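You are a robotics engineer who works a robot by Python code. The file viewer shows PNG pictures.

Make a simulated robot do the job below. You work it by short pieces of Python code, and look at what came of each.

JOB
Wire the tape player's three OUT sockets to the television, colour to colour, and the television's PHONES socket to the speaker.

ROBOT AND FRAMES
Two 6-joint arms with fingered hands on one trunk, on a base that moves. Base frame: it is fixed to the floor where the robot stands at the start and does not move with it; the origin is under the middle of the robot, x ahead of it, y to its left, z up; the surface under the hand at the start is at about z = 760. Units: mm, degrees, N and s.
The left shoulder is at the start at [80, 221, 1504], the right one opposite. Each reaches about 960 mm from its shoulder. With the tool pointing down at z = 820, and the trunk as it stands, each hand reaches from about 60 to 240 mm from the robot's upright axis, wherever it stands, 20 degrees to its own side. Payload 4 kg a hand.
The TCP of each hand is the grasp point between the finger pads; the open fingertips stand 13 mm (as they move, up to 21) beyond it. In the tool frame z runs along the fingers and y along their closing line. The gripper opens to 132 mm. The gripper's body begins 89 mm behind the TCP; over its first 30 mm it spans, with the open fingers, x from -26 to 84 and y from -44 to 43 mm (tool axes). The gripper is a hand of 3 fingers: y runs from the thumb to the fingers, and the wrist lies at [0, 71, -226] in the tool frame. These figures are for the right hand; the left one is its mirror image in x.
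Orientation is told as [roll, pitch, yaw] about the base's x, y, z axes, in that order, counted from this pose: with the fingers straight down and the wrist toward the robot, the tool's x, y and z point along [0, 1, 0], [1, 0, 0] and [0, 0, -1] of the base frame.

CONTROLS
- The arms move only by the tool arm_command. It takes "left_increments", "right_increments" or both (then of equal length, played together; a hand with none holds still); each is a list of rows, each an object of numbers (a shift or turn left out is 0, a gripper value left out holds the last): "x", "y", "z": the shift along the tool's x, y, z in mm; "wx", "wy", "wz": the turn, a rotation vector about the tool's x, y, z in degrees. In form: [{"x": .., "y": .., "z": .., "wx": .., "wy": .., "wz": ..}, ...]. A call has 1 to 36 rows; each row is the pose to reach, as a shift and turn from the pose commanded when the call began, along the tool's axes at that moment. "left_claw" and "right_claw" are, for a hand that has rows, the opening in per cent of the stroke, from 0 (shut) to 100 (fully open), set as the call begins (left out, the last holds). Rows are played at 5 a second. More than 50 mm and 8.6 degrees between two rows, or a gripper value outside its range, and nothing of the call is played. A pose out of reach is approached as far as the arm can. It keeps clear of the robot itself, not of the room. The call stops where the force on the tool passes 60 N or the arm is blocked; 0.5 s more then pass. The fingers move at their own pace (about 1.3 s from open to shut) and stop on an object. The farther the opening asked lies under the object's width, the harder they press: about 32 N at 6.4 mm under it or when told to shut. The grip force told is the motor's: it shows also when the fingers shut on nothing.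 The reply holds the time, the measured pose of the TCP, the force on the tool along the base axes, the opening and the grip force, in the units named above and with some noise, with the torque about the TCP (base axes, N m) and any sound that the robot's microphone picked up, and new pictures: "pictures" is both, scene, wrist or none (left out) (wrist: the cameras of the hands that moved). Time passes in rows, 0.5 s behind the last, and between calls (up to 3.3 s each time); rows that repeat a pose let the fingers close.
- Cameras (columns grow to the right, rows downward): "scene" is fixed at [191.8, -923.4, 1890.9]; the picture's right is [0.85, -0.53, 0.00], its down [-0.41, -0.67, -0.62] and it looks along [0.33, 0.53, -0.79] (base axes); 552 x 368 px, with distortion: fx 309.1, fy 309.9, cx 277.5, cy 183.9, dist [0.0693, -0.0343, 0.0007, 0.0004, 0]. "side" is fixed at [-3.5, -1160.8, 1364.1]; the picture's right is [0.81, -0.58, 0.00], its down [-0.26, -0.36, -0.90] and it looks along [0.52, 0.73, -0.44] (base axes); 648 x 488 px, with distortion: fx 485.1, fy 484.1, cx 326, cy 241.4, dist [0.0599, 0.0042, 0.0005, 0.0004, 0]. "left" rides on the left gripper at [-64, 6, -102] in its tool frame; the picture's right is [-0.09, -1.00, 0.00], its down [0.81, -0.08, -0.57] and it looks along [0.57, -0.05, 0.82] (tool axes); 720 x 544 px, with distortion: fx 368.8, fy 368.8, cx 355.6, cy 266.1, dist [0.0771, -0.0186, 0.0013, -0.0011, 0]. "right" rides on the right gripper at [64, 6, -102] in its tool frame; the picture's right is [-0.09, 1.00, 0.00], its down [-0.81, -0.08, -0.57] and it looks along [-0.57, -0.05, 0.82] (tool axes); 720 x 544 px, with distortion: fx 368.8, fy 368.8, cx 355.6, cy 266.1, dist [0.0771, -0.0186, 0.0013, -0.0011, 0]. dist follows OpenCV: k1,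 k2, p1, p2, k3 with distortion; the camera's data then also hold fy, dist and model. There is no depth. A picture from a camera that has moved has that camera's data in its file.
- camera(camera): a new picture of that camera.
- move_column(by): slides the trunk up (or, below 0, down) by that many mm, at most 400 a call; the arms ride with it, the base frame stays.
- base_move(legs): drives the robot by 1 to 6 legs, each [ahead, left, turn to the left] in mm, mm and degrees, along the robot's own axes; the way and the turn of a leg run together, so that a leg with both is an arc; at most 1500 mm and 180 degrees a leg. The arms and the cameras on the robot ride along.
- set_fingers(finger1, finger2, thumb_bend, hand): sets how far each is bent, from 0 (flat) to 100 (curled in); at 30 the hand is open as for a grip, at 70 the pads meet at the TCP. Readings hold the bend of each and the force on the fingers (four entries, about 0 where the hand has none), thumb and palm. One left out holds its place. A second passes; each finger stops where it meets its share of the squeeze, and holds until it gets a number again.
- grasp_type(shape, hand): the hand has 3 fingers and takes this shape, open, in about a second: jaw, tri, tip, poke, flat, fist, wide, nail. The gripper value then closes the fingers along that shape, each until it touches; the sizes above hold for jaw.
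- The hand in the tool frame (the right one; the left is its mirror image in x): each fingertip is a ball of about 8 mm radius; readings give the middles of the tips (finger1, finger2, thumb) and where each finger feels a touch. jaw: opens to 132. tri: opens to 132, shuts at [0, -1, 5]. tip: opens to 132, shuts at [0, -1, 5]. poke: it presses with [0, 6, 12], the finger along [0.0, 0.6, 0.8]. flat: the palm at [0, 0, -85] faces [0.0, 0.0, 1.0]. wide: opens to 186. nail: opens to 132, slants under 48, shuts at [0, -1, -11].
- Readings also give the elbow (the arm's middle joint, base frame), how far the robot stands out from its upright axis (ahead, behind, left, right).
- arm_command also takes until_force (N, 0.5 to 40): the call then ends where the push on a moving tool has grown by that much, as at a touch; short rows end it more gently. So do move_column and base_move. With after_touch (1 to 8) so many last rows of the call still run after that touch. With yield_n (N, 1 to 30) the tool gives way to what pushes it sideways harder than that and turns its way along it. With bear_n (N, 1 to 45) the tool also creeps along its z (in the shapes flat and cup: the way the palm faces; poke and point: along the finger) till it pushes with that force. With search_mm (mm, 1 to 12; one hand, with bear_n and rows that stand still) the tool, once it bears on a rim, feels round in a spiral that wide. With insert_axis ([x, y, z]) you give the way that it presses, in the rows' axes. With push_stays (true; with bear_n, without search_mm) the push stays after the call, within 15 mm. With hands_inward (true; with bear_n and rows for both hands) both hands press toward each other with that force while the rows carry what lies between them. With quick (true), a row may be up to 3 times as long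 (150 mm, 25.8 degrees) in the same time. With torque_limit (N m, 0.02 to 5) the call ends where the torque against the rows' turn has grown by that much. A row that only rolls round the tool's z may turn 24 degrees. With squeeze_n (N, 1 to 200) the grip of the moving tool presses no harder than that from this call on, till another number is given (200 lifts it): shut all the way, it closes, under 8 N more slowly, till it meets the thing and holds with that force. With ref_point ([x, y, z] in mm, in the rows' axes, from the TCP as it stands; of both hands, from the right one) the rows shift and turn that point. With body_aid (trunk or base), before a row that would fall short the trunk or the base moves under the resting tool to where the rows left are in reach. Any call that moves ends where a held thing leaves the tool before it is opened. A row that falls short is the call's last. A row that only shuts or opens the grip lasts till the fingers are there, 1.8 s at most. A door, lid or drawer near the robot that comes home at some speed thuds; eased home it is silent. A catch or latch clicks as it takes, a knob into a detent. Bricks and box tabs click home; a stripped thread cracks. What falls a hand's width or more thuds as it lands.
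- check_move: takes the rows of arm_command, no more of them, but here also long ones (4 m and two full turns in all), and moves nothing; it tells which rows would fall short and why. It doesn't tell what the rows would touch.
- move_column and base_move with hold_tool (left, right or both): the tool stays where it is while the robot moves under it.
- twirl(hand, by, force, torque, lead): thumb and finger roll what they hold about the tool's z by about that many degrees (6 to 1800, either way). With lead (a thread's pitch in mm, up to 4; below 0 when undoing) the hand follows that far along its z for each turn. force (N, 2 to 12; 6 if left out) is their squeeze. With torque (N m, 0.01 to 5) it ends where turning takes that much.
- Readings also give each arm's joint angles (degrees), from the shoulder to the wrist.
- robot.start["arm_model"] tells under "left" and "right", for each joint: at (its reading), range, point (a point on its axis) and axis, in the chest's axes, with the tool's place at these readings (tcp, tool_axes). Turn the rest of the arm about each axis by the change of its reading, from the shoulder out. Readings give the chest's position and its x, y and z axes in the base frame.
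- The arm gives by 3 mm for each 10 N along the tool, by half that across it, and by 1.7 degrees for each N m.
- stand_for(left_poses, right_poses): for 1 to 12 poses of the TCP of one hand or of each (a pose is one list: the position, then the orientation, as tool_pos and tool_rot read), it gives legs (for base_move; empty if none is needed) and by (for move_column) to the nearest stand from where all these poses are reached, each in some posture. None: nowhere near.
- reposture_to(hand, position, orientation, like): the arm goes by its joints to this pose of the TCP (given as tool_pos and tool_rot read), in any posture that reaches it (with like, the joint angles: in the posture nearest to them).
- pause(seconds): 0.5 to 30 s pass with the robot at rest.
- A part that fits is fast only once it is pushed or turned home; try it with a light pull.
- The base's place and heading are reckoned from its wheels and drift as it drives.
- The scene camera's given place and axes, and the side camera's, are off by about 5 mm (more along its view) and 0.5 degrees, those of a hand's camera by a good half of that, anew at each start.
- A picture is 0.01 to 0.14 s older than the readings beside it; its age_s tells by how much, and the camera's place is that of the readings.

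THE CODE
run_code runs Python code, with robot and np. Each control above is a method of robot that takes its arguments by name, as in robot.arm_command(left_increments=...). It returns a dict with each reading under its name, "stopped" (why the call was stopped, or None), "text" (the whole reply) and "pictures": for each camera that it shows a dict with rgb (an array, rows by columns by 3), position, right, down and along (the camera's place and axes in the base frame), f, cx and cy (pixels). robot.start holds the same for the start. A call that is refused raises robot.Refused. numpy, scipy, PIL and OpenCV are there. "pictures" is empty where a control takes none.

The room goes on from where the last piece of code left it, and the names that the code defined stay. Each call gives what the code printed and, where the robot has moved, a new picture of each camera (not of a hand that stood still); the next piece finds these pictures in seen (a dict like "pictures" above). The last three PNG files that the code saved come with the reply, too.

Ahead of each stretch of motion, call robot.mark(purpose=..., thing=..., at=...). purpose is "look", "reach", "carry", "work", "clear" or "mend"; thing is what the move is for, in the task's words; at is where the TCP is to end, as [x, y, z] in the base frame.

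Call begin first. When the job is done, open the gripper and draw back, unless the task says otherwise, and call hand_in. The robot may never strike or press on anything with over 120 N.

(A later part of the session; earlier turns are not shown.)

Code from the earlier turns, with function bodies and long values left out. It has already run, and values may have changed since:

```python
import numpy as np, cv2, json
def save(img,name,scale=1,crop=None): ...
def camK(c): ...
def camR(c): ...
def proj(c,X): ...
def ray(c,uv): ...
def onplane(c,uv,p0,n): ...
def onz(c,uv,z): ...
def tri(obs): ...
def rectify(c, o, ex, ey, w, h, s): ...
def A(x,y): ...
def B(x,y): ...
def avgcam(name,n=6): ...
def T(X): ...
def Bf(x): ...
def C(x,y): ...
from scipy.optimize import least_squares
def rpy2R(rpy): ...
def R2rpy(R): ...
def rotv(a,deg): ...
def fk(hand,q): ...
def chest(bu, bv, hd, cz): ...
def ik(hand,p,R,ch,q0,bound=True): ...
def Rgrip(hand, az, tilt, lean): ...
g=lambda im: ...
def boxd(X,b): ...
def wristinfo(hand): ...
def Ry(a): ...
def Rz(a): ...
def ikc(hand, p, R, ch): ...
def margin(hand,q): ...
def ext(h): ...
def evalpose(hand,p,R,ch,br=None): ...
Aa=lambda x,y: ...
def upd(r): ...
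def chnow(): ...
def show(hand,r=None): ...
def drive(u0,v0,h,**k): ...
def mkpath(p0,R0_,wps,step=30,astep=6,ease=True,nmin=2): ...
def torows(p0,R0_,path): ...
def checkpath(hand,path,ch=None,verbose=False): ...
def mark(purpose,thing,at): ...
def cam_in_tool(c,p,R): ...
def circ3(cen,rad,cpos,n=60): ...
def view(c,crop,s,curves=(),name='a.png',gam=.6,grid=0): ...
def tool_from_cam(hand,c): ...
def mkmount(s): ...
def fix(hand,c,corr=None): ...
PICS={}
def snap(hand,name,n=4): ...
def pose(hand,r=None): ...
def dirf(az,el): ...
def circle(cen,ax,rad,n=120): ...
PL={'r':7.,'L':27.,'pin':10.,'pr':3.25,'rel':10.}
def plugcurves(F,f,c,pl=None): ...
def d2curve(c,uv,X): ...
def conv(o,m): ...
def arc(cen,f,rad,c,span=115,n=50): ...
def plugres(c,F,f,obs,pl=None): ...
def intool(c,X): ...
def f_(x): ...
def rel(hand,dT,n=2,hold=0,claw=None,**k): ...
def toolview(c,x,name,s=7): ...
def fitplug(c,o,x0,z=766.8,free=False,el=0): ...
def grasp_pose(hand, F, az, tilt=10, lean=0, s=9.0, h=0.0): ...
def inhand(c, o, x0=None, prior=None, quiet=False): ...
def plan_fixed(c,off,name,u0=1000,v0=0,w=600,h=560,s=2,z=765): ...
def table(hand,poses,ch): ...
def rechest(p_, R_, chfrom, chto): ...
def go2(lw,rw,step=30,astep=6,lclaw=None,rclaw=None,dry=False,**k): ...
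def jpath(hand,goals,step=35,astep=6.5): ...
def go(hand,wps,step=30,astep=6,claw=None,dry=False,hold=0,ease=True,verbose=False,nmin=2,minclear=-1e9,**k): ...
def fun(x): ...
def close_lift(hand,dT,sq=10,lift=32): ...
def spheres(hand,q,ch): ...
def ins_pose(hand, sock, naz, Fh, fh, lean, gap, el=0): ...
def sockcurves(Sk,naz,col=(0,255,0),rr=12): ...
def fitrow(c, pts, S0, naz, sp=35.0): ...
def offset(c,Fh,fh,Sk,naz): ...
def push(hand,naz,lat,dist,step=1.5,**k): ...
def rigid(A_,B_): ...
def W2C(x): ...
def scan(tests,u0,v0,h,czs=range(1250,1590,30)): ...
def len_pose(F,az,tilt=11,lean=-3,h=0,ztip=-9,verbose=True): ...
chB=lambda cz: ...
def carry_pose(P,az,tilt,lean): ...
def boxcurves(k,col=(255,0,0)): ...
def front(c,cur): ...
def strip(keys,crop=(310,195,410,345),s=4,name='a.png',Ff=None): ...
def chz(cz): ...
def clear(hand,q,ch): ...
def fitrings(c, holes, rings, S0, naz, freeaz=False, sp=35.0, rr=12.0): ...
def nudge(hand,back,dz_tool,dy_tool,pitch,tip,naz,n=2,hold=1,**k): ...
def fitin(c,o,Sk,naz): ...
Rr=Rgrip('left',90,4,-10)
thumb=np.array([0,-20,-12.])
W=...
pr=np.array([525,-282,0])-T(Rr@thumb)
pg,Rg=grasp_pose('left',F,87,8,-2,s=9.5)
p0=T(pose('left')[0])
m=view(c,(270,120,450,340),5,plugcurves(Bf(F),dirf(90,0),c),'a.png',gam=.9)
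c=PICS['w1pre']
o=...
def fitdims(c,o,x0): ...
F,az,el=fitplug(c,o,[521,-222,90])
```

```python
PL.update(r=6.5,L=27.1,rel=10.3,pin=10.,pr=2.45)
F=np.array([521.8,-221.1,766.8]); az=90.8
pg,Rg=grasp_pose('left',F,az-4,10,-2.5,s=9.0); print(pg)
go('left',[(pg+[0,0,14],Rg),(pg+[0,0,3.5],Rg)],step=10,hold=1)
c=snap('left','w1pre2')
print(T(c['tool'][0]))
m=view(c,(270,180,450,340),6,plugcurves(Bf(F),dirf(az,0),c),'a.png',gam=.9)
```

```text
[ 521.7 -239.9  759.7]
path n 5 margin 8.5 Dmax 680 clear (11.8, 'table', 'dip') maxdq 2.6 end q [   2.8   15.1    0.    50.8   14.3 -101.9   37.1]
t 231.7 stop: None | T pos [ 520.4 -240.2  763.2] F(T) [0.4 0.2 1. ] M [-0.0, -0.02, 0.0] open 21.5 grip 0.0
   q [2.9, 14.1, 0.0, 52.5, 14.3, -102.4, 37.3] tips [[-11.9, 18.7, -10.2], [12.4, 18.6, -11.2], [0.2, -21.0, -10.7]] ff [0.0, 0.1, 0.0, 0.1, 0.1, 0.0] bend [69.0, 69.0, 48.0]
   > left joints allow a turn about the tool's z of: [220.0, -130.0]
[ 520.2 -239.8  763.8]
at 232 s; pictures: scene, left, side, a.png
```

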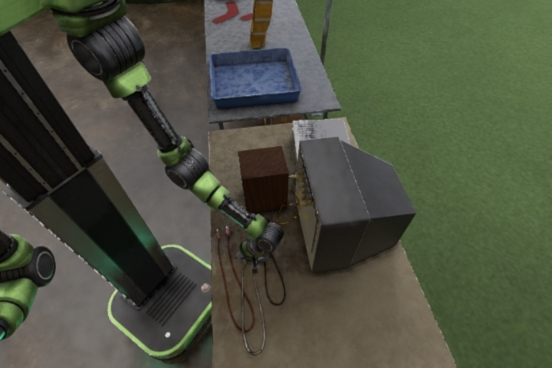

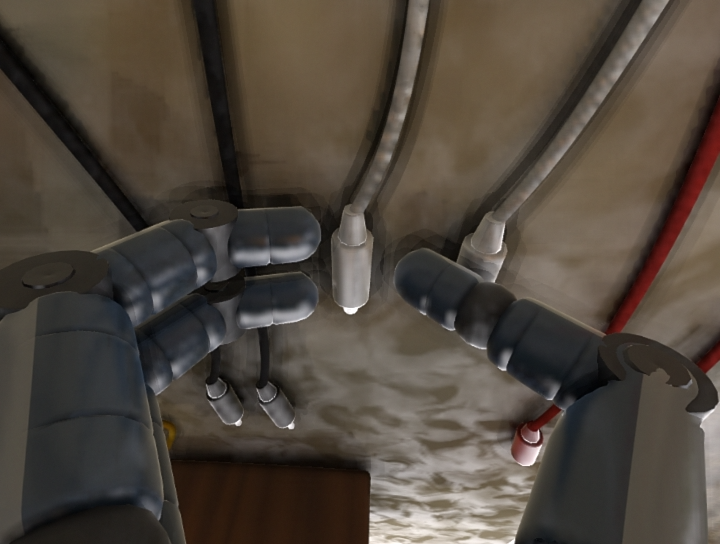

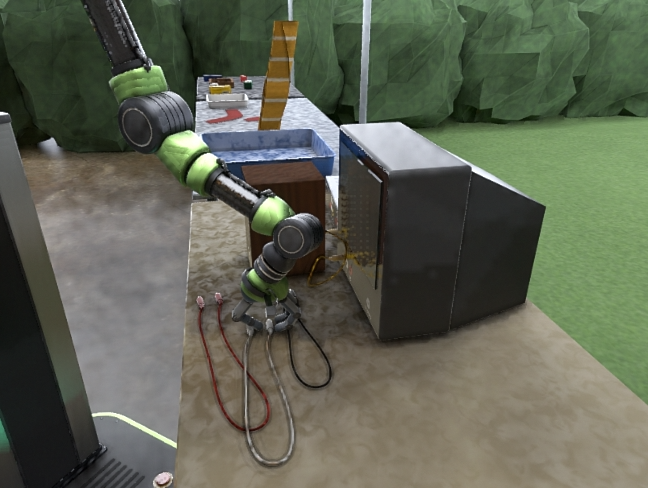

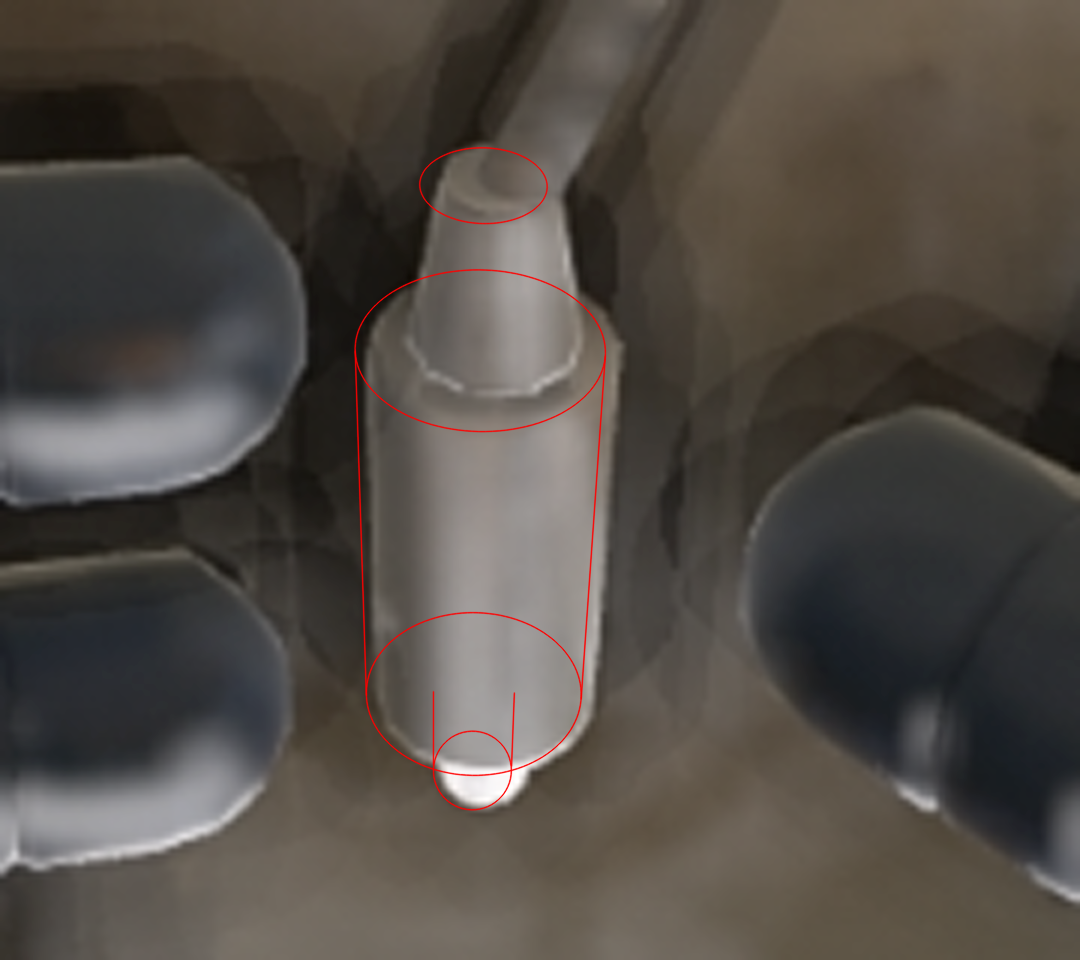

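```python
close_lift('left',np.array([1.3,-1.2,-3.2]),sq=10)
mark('carry','white plug to the TV white socket',[690,-77,803])
rel('left',[0,0,28],n=4)
c=snap('left','w1lift',6)
m=view(c,(310,195,410,345),8,(),'a.png',gam=.8)
```

```text
t 232.9 stop: None | T pos [ 521.5 -240.7  760.5] F(T) [-0.6  0.8  2.8] M [-0.05, 0.09, 0.01] open 21.9 grip 0.1
   q [3.0, 14.9, 0.0, 50.8, 14.3, -101.6, 37.0] tips [[-11.9, 18.7, -10.2], [12.4, 18.6, -11.2], [-0.4, -20.1, -12.1]] ff [0.0, 0.0, 0.0, 0.1, 3.3, 0.0] bend [69.0, 69.0, 48.0]
   > left_mean force: [-0.58, 1.09, 4.27]
   > left_touch: [-, -, [-5.0, -19.0, -0.6]]
   > right_mean force: [-0.01, 0.08, -0.03]
   > left joints allow a turn about the tool's z of: [220.0, -130.0]
t 235.3 stop: None | T pos [ 521.3 -241.   760. ] F(T) [0.1 0.9 3.5] M [0.0, 0.0, 0.0] open 6.7 grip 6.8
   q [2.9, 14.9, 0.0, 50.6, 14.3, -101.3, 37.1] tips [[-12.3, 10.7, -10.7], [12.1, 10.8, -10.7], [0.8, -12.8, -12.2]] ff [4.3, 2.6, 0.0, 0.0, 5.7, 0.0] bend [73.0, 73.0, 55.0]
   > left_mean force: [-0.37, 0.64, 3.16]
   > left_touch: [[-12.0, 5.7, -7.8], [9.6, 4.9, -7.4], [-0.3, -5.8, -10.3]]
   > right_mean force: [0.06, 0.05, 0.26]
   > left joints allow a turn about the tool's z of: [220.0, -130.0]
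t 236.6 stop: None | T pos [ 522.6 -241.1  786.7] F(T) [-0.  -0.7  0.6] M [0.01, -0.06, 0.0] open 6.0 grip 10.2
   q [3.0, 12.2, 0.0, 59.5, 14.7, -107.3, 38.6] tips [[-12.3, 10.7, -10.7], [12.1, 10.8, -10.7], [0.8, -12.8, -12.2]] ff [4.0, 3.4, 0.1, 0.0, 7.1, 0.0] bend [73.0, 73.0, 55.0]
   > left_touch: [[-9.3, 5.6, -7.9], [8.6, 4.9, -5.1], [0.2, -5.7, -9.4]]
   > left joints allow a turn about the tool's z of: [210.0, -130.0]
at 237 s; pictures: scene, left, side, a.png
```

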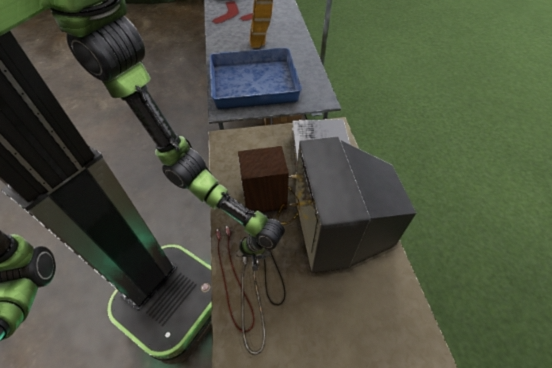

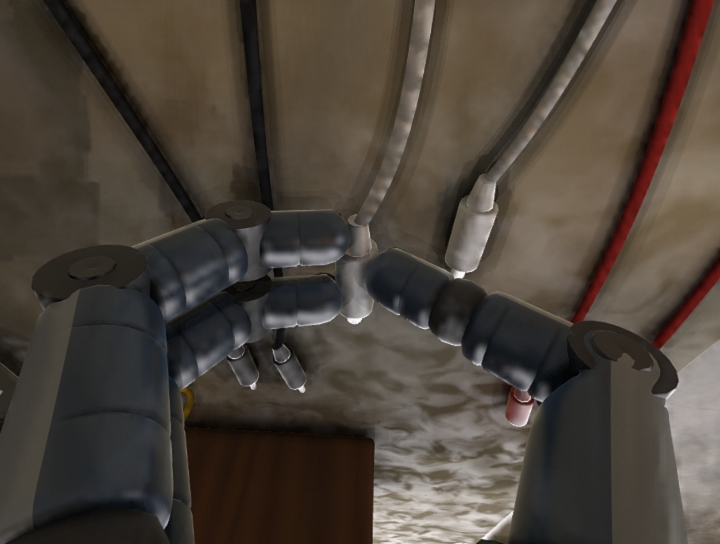

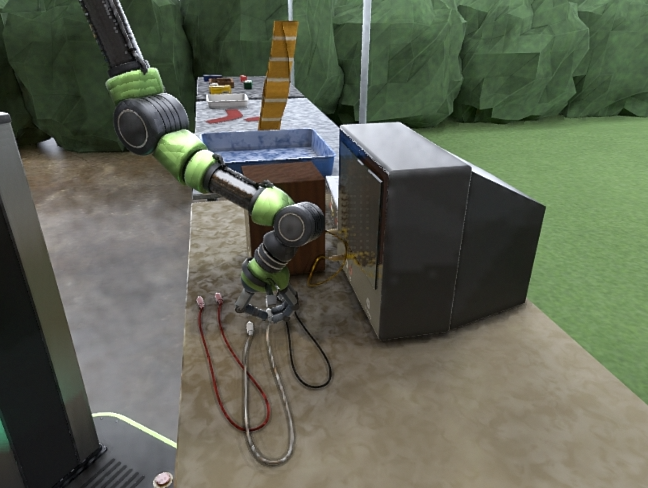

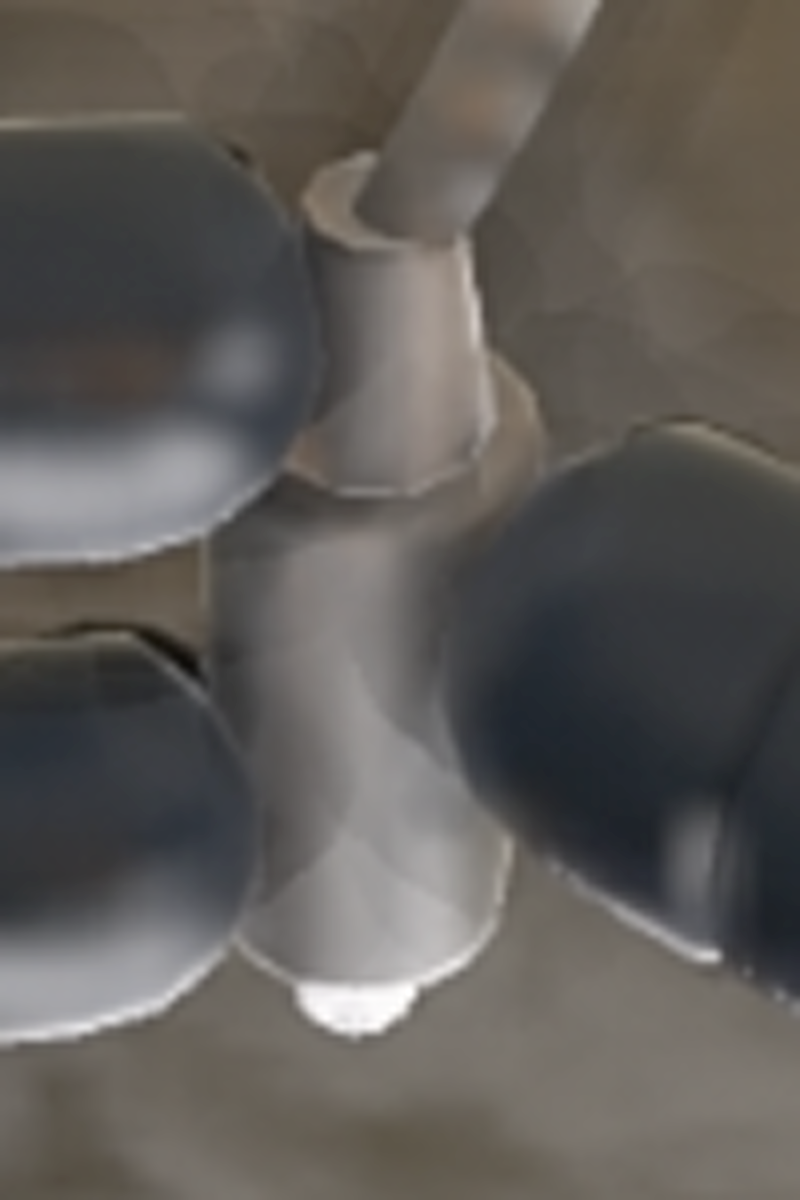

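```python
c=PICS['w1lift']
o={'S':[m(203,570),m(208,660),m(544,450),m(515,850)],'F':[m(250,950),m(290,979),m(360,986),m(430,979),m(485,937)],'B':[m(515,372),m(390,525)],'T':[m(355,1035),m(305,1008),m(408,1008)],'E':[m(302,200),m(340,243),m(390,252)]}
Fh,fh=inhand(c,o,prior=(-6,1.0,10,2))
view(c,(310,195,410,345),6,plugcurves(c['tool'][0]+c['tool'][1]@Fh,c['tool'][1]@fh,c),'a.png',gam=.8)
c=PICS['hold1']; m1=view(c,(260,120,330,220),8,sockcurves([724.7,-112.2,803.7],0),'b.png')
STV=np.array([724.7,-42.2,803.7]); NV=0.
Sw=STV+[0,-35,0]
for cz in (1515,1470,1450,1430):
  print(cz)
  table('left',[('m1',np.array([545,-215,815.]),Rgrip('left',55,10,0)),('m2',np.array([590,-170,850.]),Rgrip('left',25,10,12)),('m3',np.array([630,-125,860.]),Rgrip('left',0,10,28)),
   ('g40',*ins_pose('left',Sw+[0,-20,55],NV,Fh,fh,33,40)),('g30',*ins_pose('left',Sw+[0,-10,0],NV,Fh,fh,33,30)),('g14',*ins_pose('left',Sw,NV,Fh,fh,33,14)),('g0',*ins_pose('left',Sw,NV,Fh,fh,33,0))],chz(cz))
```

```text
in hand F [20.9 -1.6 -2.6] yaw -3.9 pitch 8.4 zc -5.6 sd [0.4 0.1 0.5 0.2 0.4] maxres 0.91 tip [30.7 -2.3 -1.1]
1515
   m1 [   2.2   11.7    0.    64.3   -5.9 -116.8    6.6] m -2 D 648 (62.1, 'table', 'dip')
   m2 [   3.7   14.4    0.    63.3  -33.8 -119.4  -30.6] m -4 D 650 (68.8, 'tv', 'wrist')
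   m3 [   2.6   14.8    0.    57.4  -58.9 -109.5  -51.5] m 5 D 665 (53.8, 'spk', 'thumbknuckle')
   g40 [   7.2   20.8    0.    44.9  -64.  -104.   -53.6] m 11 D 692 (29.3, 'spk', 'thumbknuckle')
   g30 out 735
   g14 out 741
   g0 out 748
1470
   m1 [   2.2    9.5    0.    75.    -6.4 -125.2    5.6] m -10 D 615 (62.1, 'table', 'dip')
   m2 [   3.7   12.4    0.    73.8  -37.  -126.4  -36.5] m -11 D 619 (68.8, 'tv', 'wrist')
   m3 [   2.6   11.9    0.    69.4  -62.1 -114.   -60. ] m 1 D 633 (53.8, 'spk', 'thumbknuckle')
   g40 [   7.2   16.3    0.    60.   -66.8 -108.4  -63.6] m 7 D 659 (29.2, 'spk', 'thumbknuckle')
   g30 [   8.9   23.2    0.    39.1  -64.2 -101.1  -51.1] m 14 D 701 (19.3, 'spk', 'thumbknuckle')
   g14 [ 10.9  25.8   0.   34.8 -65.  -98.8 -50.3] m 16 D 707 (10.5, 'spk', 'thumbknuckle')
   g0 [ 11.7  30.4   0.   26.7 -65.1 -96.7 -47.4] m 18 D 715 (1.2, 'tv', 'dip')
1450
   m1 [   2.2    8.9    0.    79.1   -6.7 -128.7    5.1] m -14 D 601 (62.1, 'table', 'dip')
   m2 [   3.7   11.9    0.    77.8  -38.7 -129.2  -39.2] m -14 D 606 (68.8, 'tv', 'wrist')
   m3 [   2.6   11.1    0.    73.9  -63.6 -115.7  -63.6] m -1 D 619 (53.8, 'spk', 'thumbknuckle')
   g40 [   7.2   15.1    0.    65.2  -68.1 -109.9  -67.5] m 5 D 645 (29.2, 'spk', 'thumbknuckle')
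   g30 [   8.9   20.2    0.    47.8  -65.3 -103.6  -56.4] m 11 D 686 (19.3, 'spk', 'thumbknuckle')
   g14 [  10.9   22.2    0.    44.6  -66.1 -101.4  -56.1] m 14 D 692 (10.4, 'spk', 'thumbknuckle')
   g0 [ 11.7  25.4   0.   39.4 -66.1 -99.9 -54.5] m 15 D 701 (1.2, 'tv', 'dip')
1430
   m1 [   2.2    8.6    0.    83.    -7.1 -132.2    4.5] m -17 D 588 (62.1, 'table', 'dip')
   m2 [   3.7   11.7    0.    81.5  -40.6 -131.8  -42.1] m -17 D 593 (68.7, 'tv', 'wrist')
   m3 [   2.6   10.6    0.    78.   -65.2 -117.2  -67.2] m -2 D 605 (53.8, 'spk', 'thumbknuckle')
   g40 [   7.2   14.2    0.    69.9  -69.4 -111.3  -71.3] m 4 D 631 (29.2, 'spk', 'thumbknuckle')
   g30 [   8.9   18.1    0.    54.7  -66.5 -105.5  -60.9] m 9 D 672 (19.3, 'spk', 'thumbknuckle')
   g14 [  10.9   19.9    0.    52.   -67.1 -103.4  -60.8] m 12 D 678 (10.4, 'spk', 'thumbknuckle')
   g0 [  11.7   22.7    0.    47.7  -67.1 -102.1  -59.7] m 13 D 686 (1.1, 'tv', 'dip')
at 237 s; pictures: a.png, b.png
```

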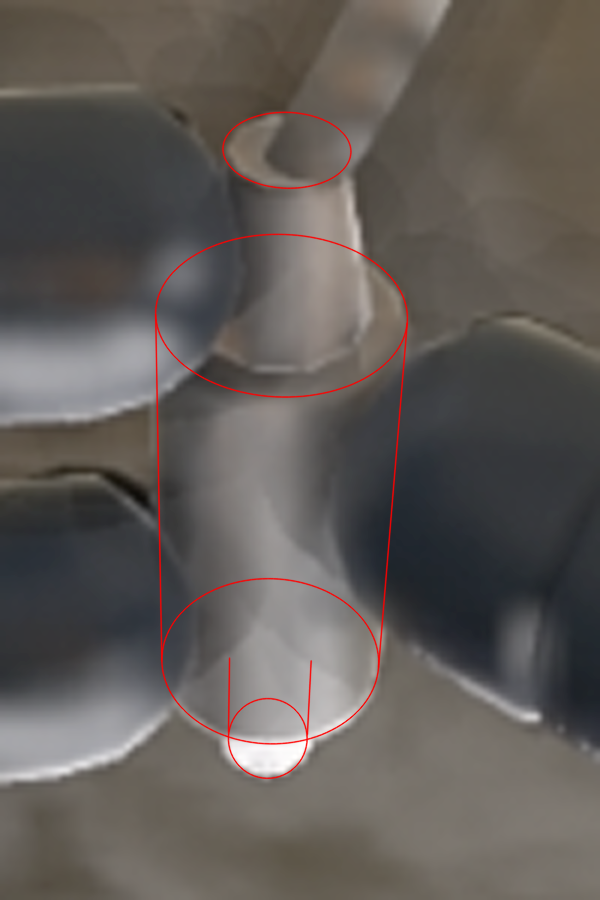

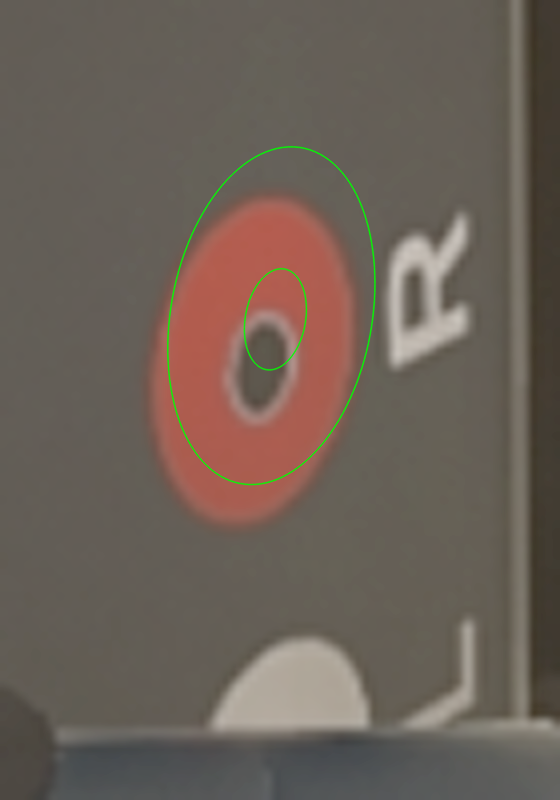

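```python
STV=np.array([725.5,-39,804.]); Sw=STV+[0,-35,0]
pA,RA=ins_pose('left',Sw+[0,-22,70],NV,Fh,fh,35,40); print(pA)
W=[([545,-228,802],Rgrip('left',60,5,-10)),([590,-195,808],Rgrip('left',25,3,-4)),([630,-150,825],Rgrip('left',0,4,14)),(pA,RA)]
go('left',W,step=22,astep=6,dry=True,verbose=True)
```

```text
[665.2 -93.  869.3]
0 [ 524.9 -239.7  789.9] [   2.8   12.     0.    60.3   13.4 -107.9   36.1] 658 (39.1, 'table', 'dip')
1 [ 528.4 -237.9  793.2] [   2.7   10.6    0.    63.2   10.5 -108.7   30.7] 651 (43.5, 'table', 'dip')
2 [ 532.5 -235.6  796.3] [   2.7    9.2    0.    65.9    7.5 -109.1   25.1] 643 (47.5, 'table', 'thumbdip')
3 [ 537.  -232.9  798.9] [   2.9    7.9    0.    68.3    4.5 -109.1   19.2] 636 (49.3, 'table', 'thumbdip')
4 [ 541.9 -229.9  801. ] [   3.3    6.6    0.    70.6    1.6 -108.6   13.1] 629 (50.4, 'table', 'thumbdip')
5 [ 547.3 -226.6  802.6] [   3.8    6.2    0.    71.4   -1.4 -108.4    6.8] 627 (51.6, 'table', 'thumbdip')
6 [ 553.5 -222.5  803.6] [   4.4    7.     0.    70.5   -4.7 -109.     0.3] 630 (53.3, 'table', 'thumbdip')
7 [ 560.5 -217.7  804.4] [   5.1    7.8    0.    69.5   -8.1 -109.1   -6.2] 632 (54.8, 'table', 'thumbdip')
8 [ 567.9 -212.4  805.2] [   5.8    8.6    0.    68.5  -11.6 -108.9  -12.9] 635 (56.1, 'table', 'thumbdip')
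9 [ 575.7 -206.5  805.9] [   6.6    9.3    0.    67.6  -15.1 -108.2  -19.5] 638 (57.5, 'table', 'thumbdip')
10 [ 583.5 -200.4  806.9] [   7.4   10.     0.    66.8  -18.4 -107.2  -26. ] 641 (58.5, 'table', 'dip')
11 [ 591.  -194.1  808.2] [   8.    10.7    0.    65.9  -21.9 -106.2  -32.1] 643 (59.2, 'table', 'dip')
12 [ 598.3 -187.4  810. ] [   7.5   12.2    0.    63.5  -26.3 -106.1  -35.9] 650 (58.9, 'table', 'dip')
13 [ 605.4 -180.   812.4] [   7.    13.4    0.    61.4  -30.8 -105.7  -39.7] 655 (59.1, 'table', 'dip')
14 [ 612.5 -171.8  815.5] [   6.7   14.4    0.    59.7  -35.3 -105.1  -43.6] 660 (59.7, 'tv', 'wrist')
15 [ 619.9 -162.8  819.2] [   6.4   15.1    0.    58.3  -39.9 -104.3  -47.5] 663 (58.5, 'tv', 'wrist')
16 [ 627.8 -152.8  823.7] [   6.4   15.5    0.    57.4  -44.5 -103.2  -51.5] 665 (57.9, 'tv', 'wrist')
17 [ 636.3 -141.3  830. ] [   6.1   16.9    0.    54.5  -49.3 -103.5  -52.7] 672 (55.4, 'tv', 'wrist')
18 [ 645.2 -127.5  840.2] [   6.    18.2    0.    51.9  -54.5 -104.6  -53.4] 678 (50.9, 'spk', 'thumbknuckle')
19 [ 654.5 -111.8  853.2] [   6.2   19.     0.    50.1  -59.9 -105.6  -54.8] 682 (41.7, 'spk', 'thumbknuckle')
20 [661.7 -99.1 864. ] [   6.7   19.5    0.    49.1  -64.2 -106.1  -56.1] 684 (34.1, 'spk', 'thumbknuckle')
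21 [665.2 -93.  869.3] [   6.9   19.6    0.    48.7  -66.2 -106.3  -56.7] 685 (30.4, 'spk', 'thumbknuckle')
path n 22 margin 5.9 Dmax 685 clear (30.4, 'spk', 'thumbknuckle') maxdq 6.6 end q [   6.9   19.6    0.    48.7  -66.2 -106.3  -56.7]
at 237 s; pictures: none, as the robot has not moved
```

```python
mark('carry','white plug to the TV white socket',ins_pose('left',Sw,NV,Fh,fh,33,14)[0])
go('left',W,step=22,astep=6,minclear=15)
c=snap('left','w2',6)
cur=[]
for i in range(3): cur+=sockcurves(STV+[0,-35*i,0],NV)
view(c,(0,0,720,544),2,cur,'a.png',gam=.6)
sd=avgcam('side',6); ms=view(sd,(260,220,380,330),9,(),'b.png',gam=.8);
```

```text
path n 22 margin 5.9 Dmax 685 clear (30.4, 'spk', 'thumbknuckle') maxdq 6.6 end q [   6.9   19.6    0.    48.7  -66.2 -106.3  -56.7]
t 241.5 stop: None | T pos [663.4 -93.2 866.5] F(T) [ 0.4 -0.6  0.1] M [0.02, -0.02, 0.03] open 6.1 grip 10.0
   q [6.7, 19.0, 0.0, 49.3, -66.3, -106.6, -56.5] tips [[-12.3, 10.7, -10.7], [12.1, 10.8, -10.7], [0.8, -12.8, -12.2]] ff [5.0, 3.9, 0.0, 0.0, 8.3, 0.0] bend [73.0, 73.0, 55.0]
   > left_touch: [[-9.5, 5.2, -7.5], [8.9, 4.8, -5.7], [-0.2, -6.5, -9.6]]
   > left joints allow a turn about the tool's z of: [100.0, -20.0]
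at 242 s; pictures: scene, left, side, a.png, b.png
```

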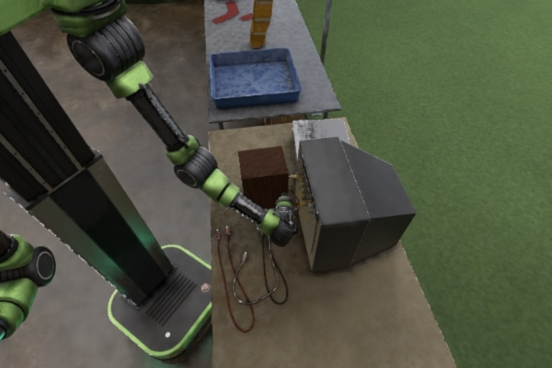

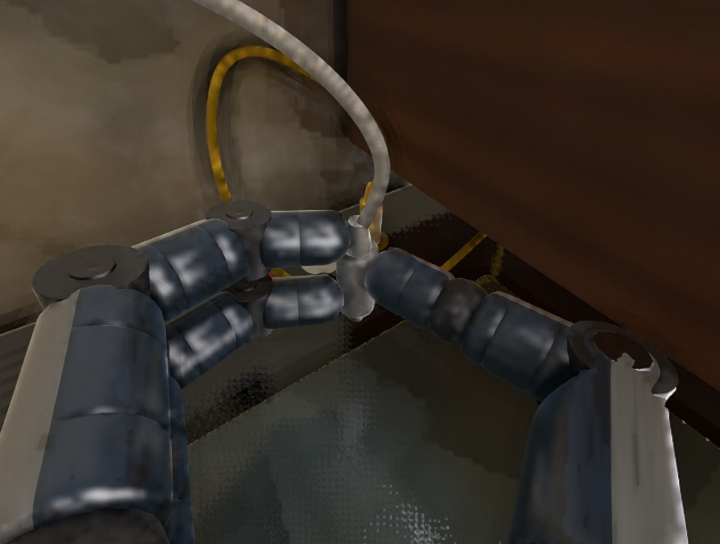

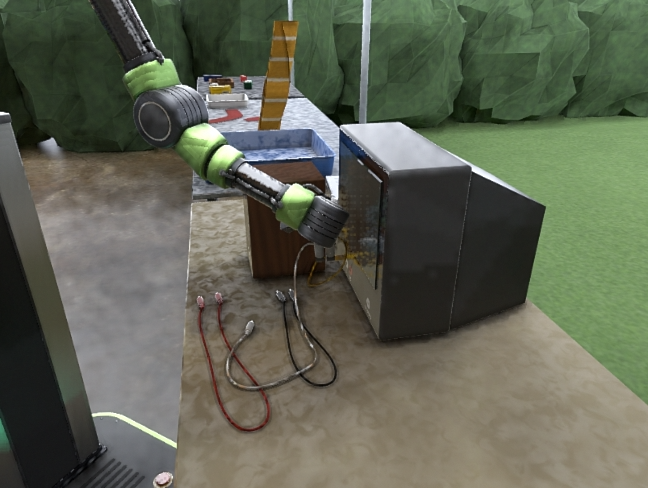

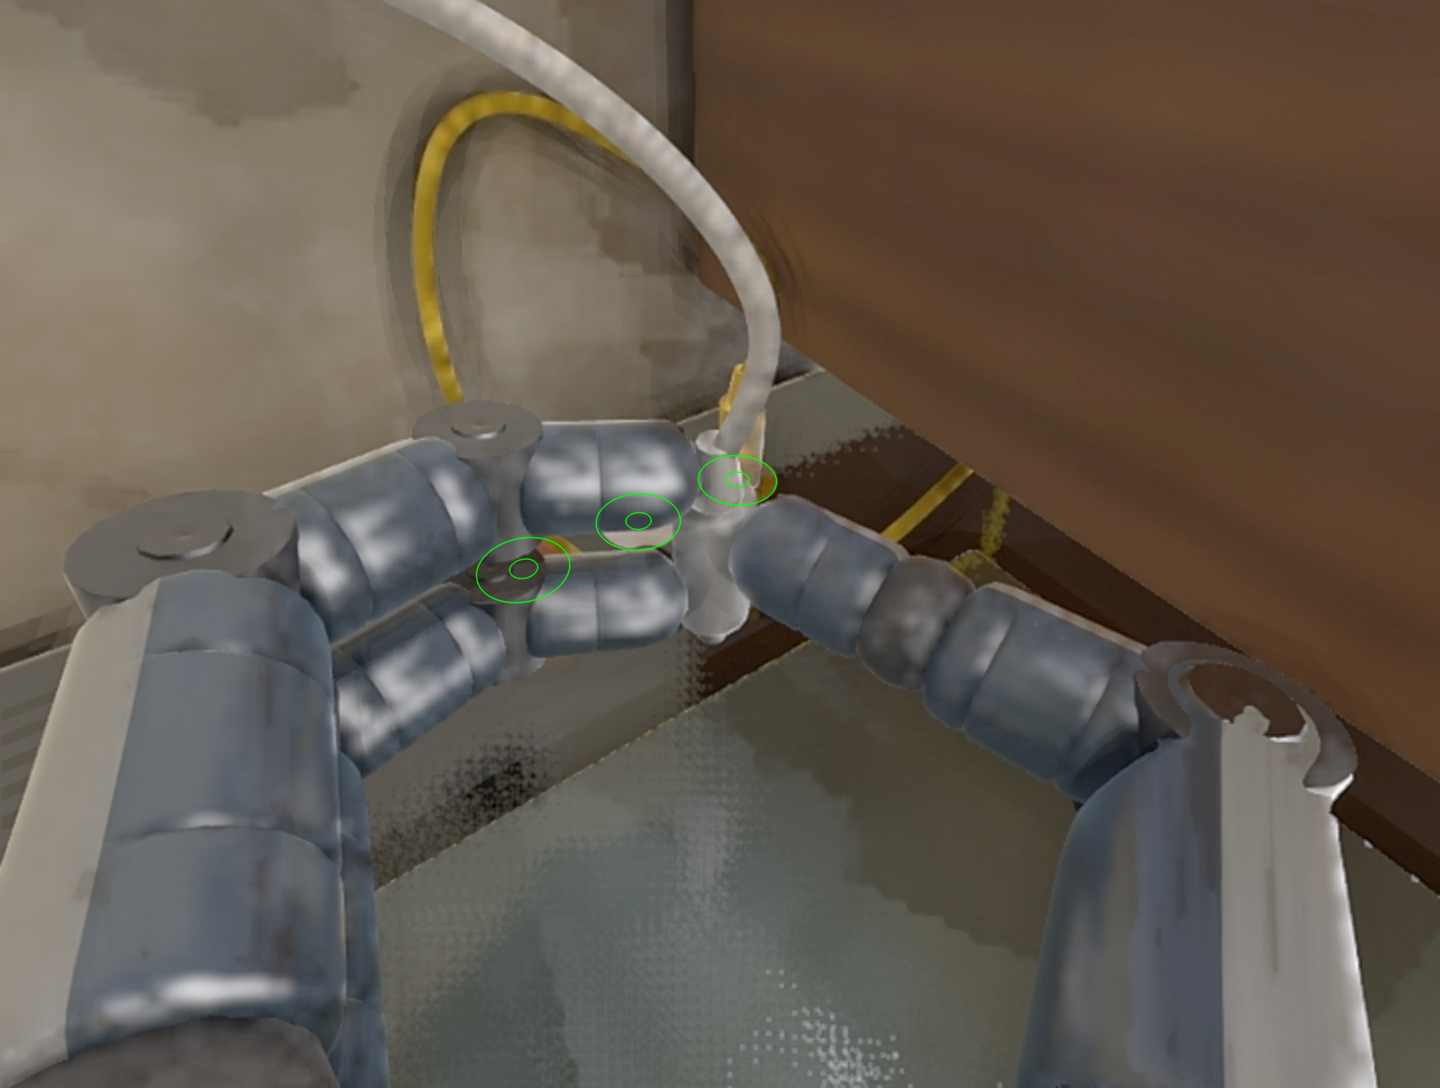

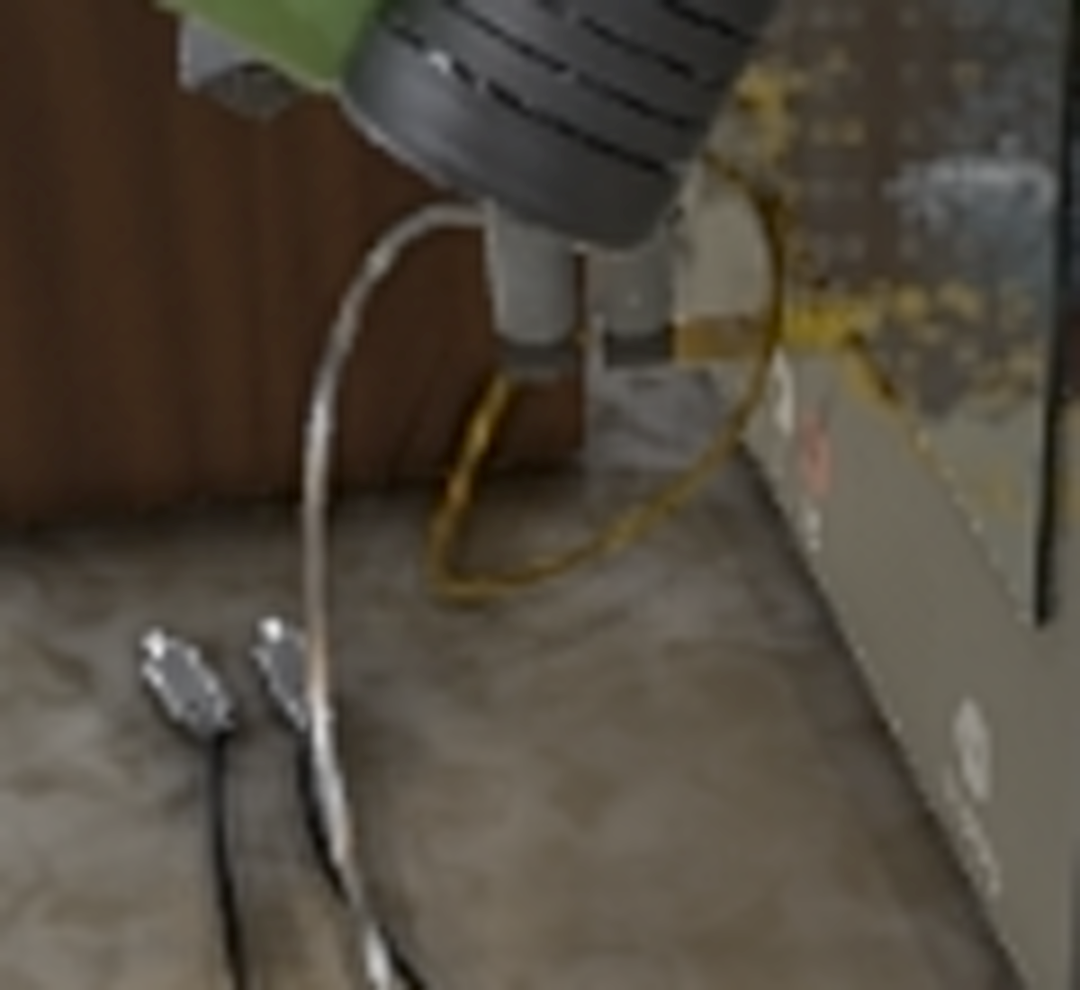

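```python
c=PICS['w2']; m=lambda x,y:(x/2-.25,y/2-.25)
hp=[m(*q) for q in ((600,135),(500,103),(440,140),(423,240),(452,395),(565,546),(752,612),(890,535),(965,468))]
# side camera: calibrate offset with the red ring
spts=np.array([ms(*q) for q in ((505,380),(470,460),(440,545),(445,590),(500,585),(580,550),(660,495),(720,440),(760,385),(776,300),(772,215),(745,180),(705,155))])
red_side=np.array(ms(818,455)); pr_=proj(sd,Bf(STV+[0,-70,0]))[0]; dpx=red_side-pr_; print('side px offset',dpx, np.array(ms(785,390))-proj(sd,Bf(STV+[0,-35,0]))[0])
from scipy.interpolate import interp1d
t=np.arange(len(spts)); sp=interp1d(t,spts-dpx,axis=0,kind='cubic')(np.linspace(0,t[-1],300))
for q in hp:
    r_=ray(c,[q])[0]; ds=np.linspace(100,330,460); X=c['position']+ds[:,None]*r_
    P=proj(sd,X); D=np.linalg.norm(P[:,None]-sp[None],axis=2).min(1)
    idx=[i for i in range(1,len(D)-1) if D[i]<=D[i-1] and D[i]<=D[i+1] and D[i]<1.5]
    print(np.round(q),[ (np.round(T(X[i])).tolist(),round(float(D[i]),1)) for i in idx[:4]])
```

```text
side px offset [0.5 3.9] [0.6 3.6]
[300.  67.] [([636.0, -59.0, 769.0], 0.0), ([637.0, -59.0, 768.0], 0.2), ([648.0, -41.0, 733.0], 0.1)]
[250.  51.] [([628.0, -81.0, 766.0], 0.1), ([629.0, -81.0, 765.0], 0.0), ([629.0, -80.0, 763.0], 0.1), ([629.0, -80.0, 762.0], 0.1)]
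[220.  70.] [([627.0, -103.0, 790.0], 0.1), ([627.0, -102.0, 789.0], 0.1), ([634.0, -96.0, 766.0], 0.1)]
[211. 120.] [([632.0, -118.0, 820.0], 0.1), ([649.0, -107.0, 777.0], 0.2)]
[226. 197.] [([675.0, -114.0, 795.0], 0.1)]
[282. 273.] [([709.0, -102.0, 818.0], 0.0)]
[376. 306.] [([724.0, -68.0, 851.0], 0.1)]
[445. 267.] [([715.0, -26.0, 855.0], 0.3)]
[482. 234.] []
at 242 s; pictures: none, as the robot has not moved
```

```python
r=upd(robot.move_column(by=-68)); show('left'); print(r['chest position'])
c=snap('left','w3',6)
cur=plugcurves(c['tool'][0]+c['tool'][1]@Fh,c['tool'][1]@fh,c)
for i in range(3): cur+=sockcurves(STV+[0,-35*i,0],NV)
m=view(c,(190,170,510,450),4,cur,'a.png',gam=.6)
sd=avgcam('side',6); ms=view(sd,(260,220,380,330),9,(),'b.png',gam=.8);
```

```text
t 242.8 stop: None | T pos [662.4 -92.1 800.6] F(T) [ 0.6 -1.2 -0.4] M [0.03, 0.01, -0.03] open 6.1 grip 10.3
   q [6.7, 19.1, 0.0, 49.1, -66.3, -106.5, -56.3] tips [[-12.3, 10.7, -10.7], [12.1, 10.8, -10.7], [0.8, -12.8, -12.2]] ff [4.9, 4.1, 0.0, 0.1, 8.4, 0.0] bend [73.0, 73.0, 55.0]
   > left_touch: [[-9.4, 4.8, -7.1], [8.1, 5.1, -4.9], [0.5, -5.6, -9.2]]
[-16.1, -138.1, 1447.1]
at 243 s; pictures: scene, right, left, side, a.png, b.png
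```

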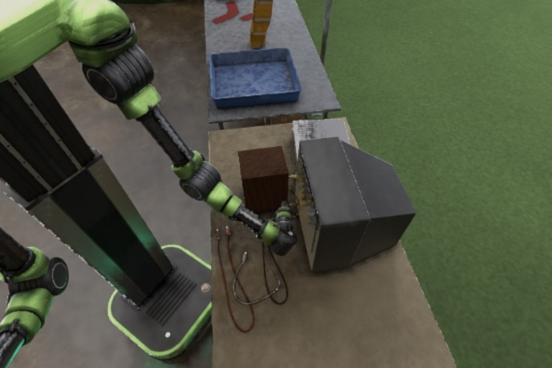

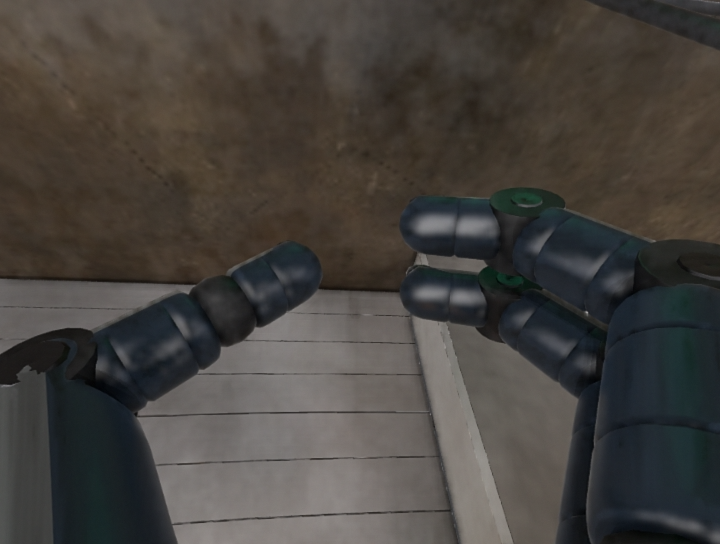

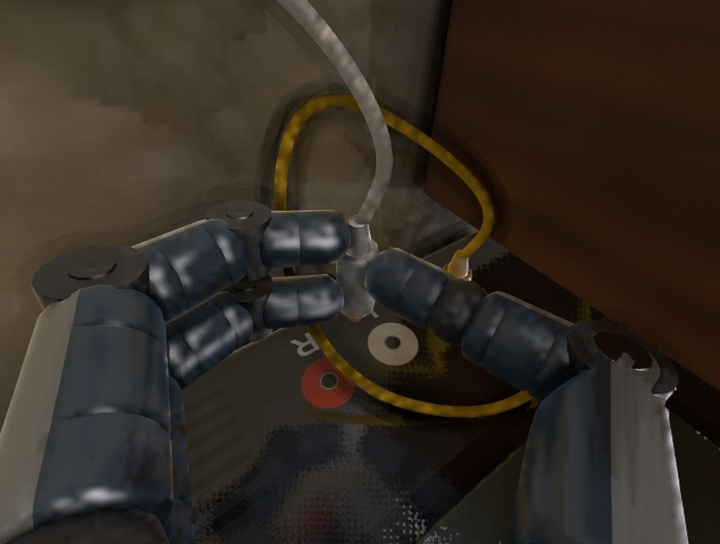

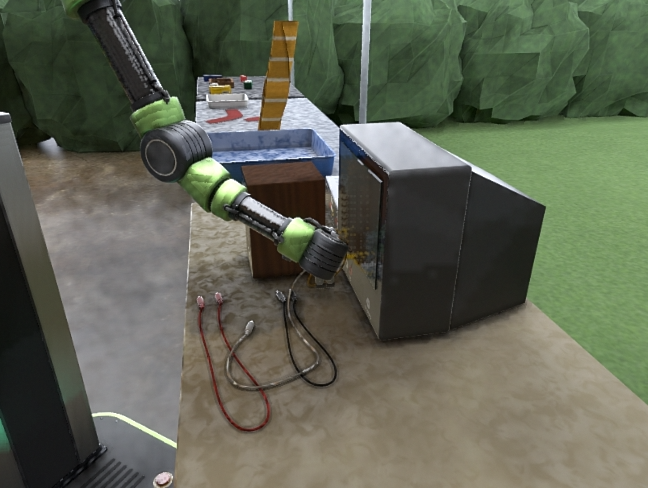

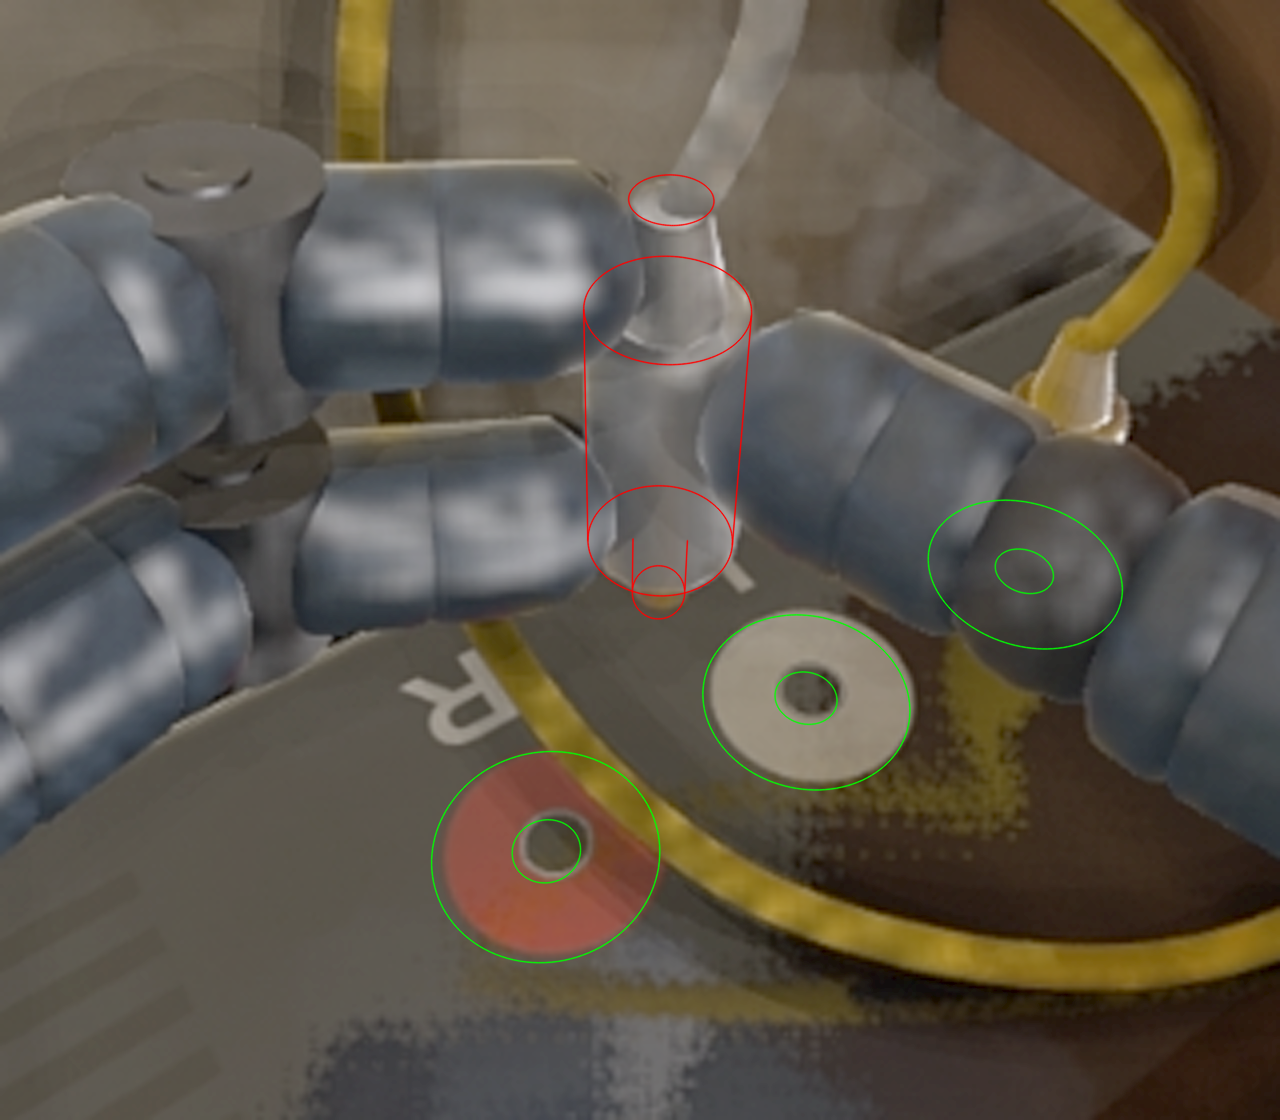

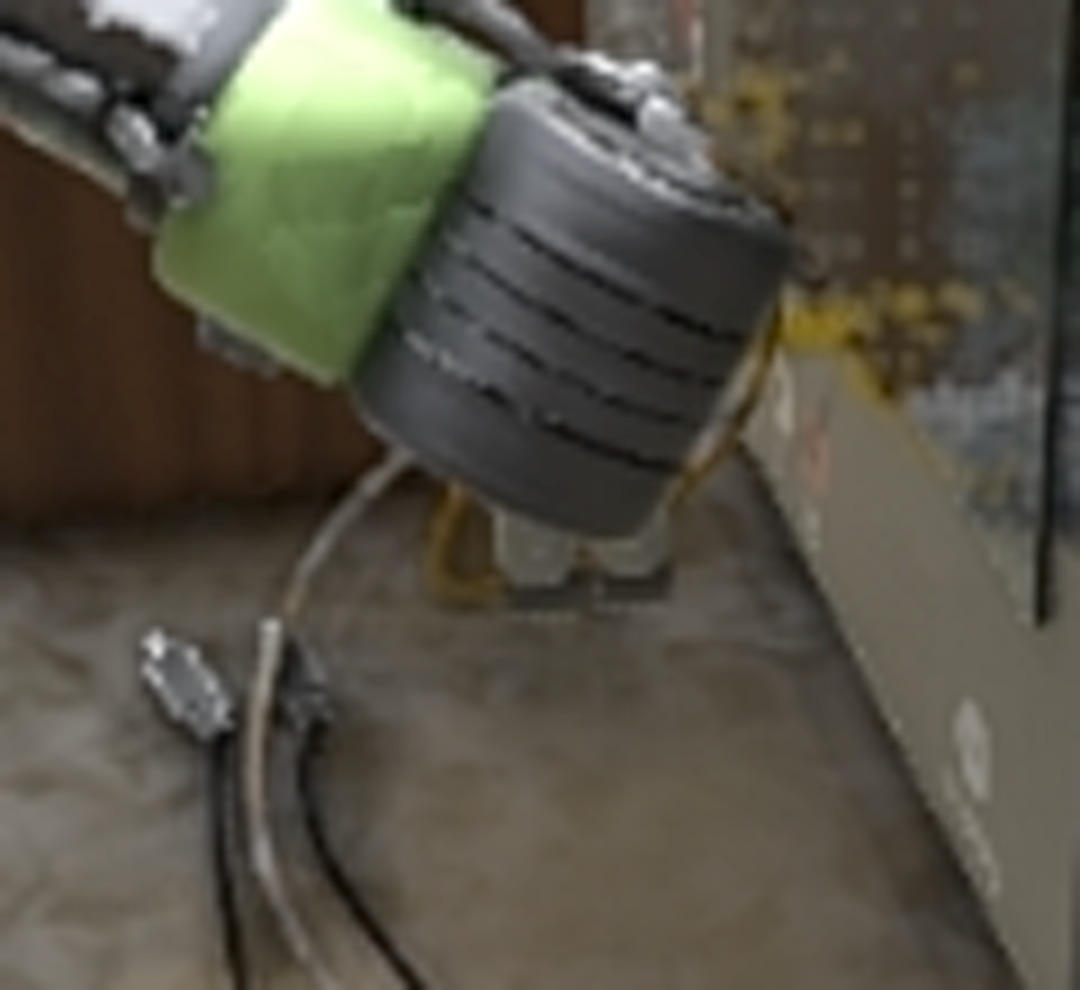

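```python
c=PICS['w3']
holes={0:m(811,690),-1:m(556,845)}
rings={0:[m(708,692),m(805,609),m(914,703),m(815,783),m(885,637),m(735,752)],-1:[m(443,856),m(548,954),m(480,778),m(630,922),m(470,922)]}
Sw=fitrings(c,holes,rings,STV+[0,-35,0],NV); print(fitrings(c,holes,rings,STV+[0,-35,0],NV,True))
c=snap('left','w3b',8)
m=view(c,(310,195,410,345),8,plugcurves(c['tool'][0]+c['tool'][1]@Fh,c['tool'][1]@fh,c),'a.png',gam=.55)
```

```text
socket [726.3 -72.6 803.5] res [0.2, 0.5, -0.2, -0.5, -0.4, -0.3, 0.2, 0.0, -0.9, -0.8, 0.3, -0.1, 0.7, 0.3, -0.0]
socket [726.8 -72.2 802.9   1.4] res [-0.1, 0.1, -0.1, -0.1, -0.2, 0.2, -0.2, -0.3, -0.6, -0.8, -0.0, 0.2, 0.1, 0.3, 0.2]
[726.8 -72.2 802.9   1.4]
at 243 s; pictures: a.png
```

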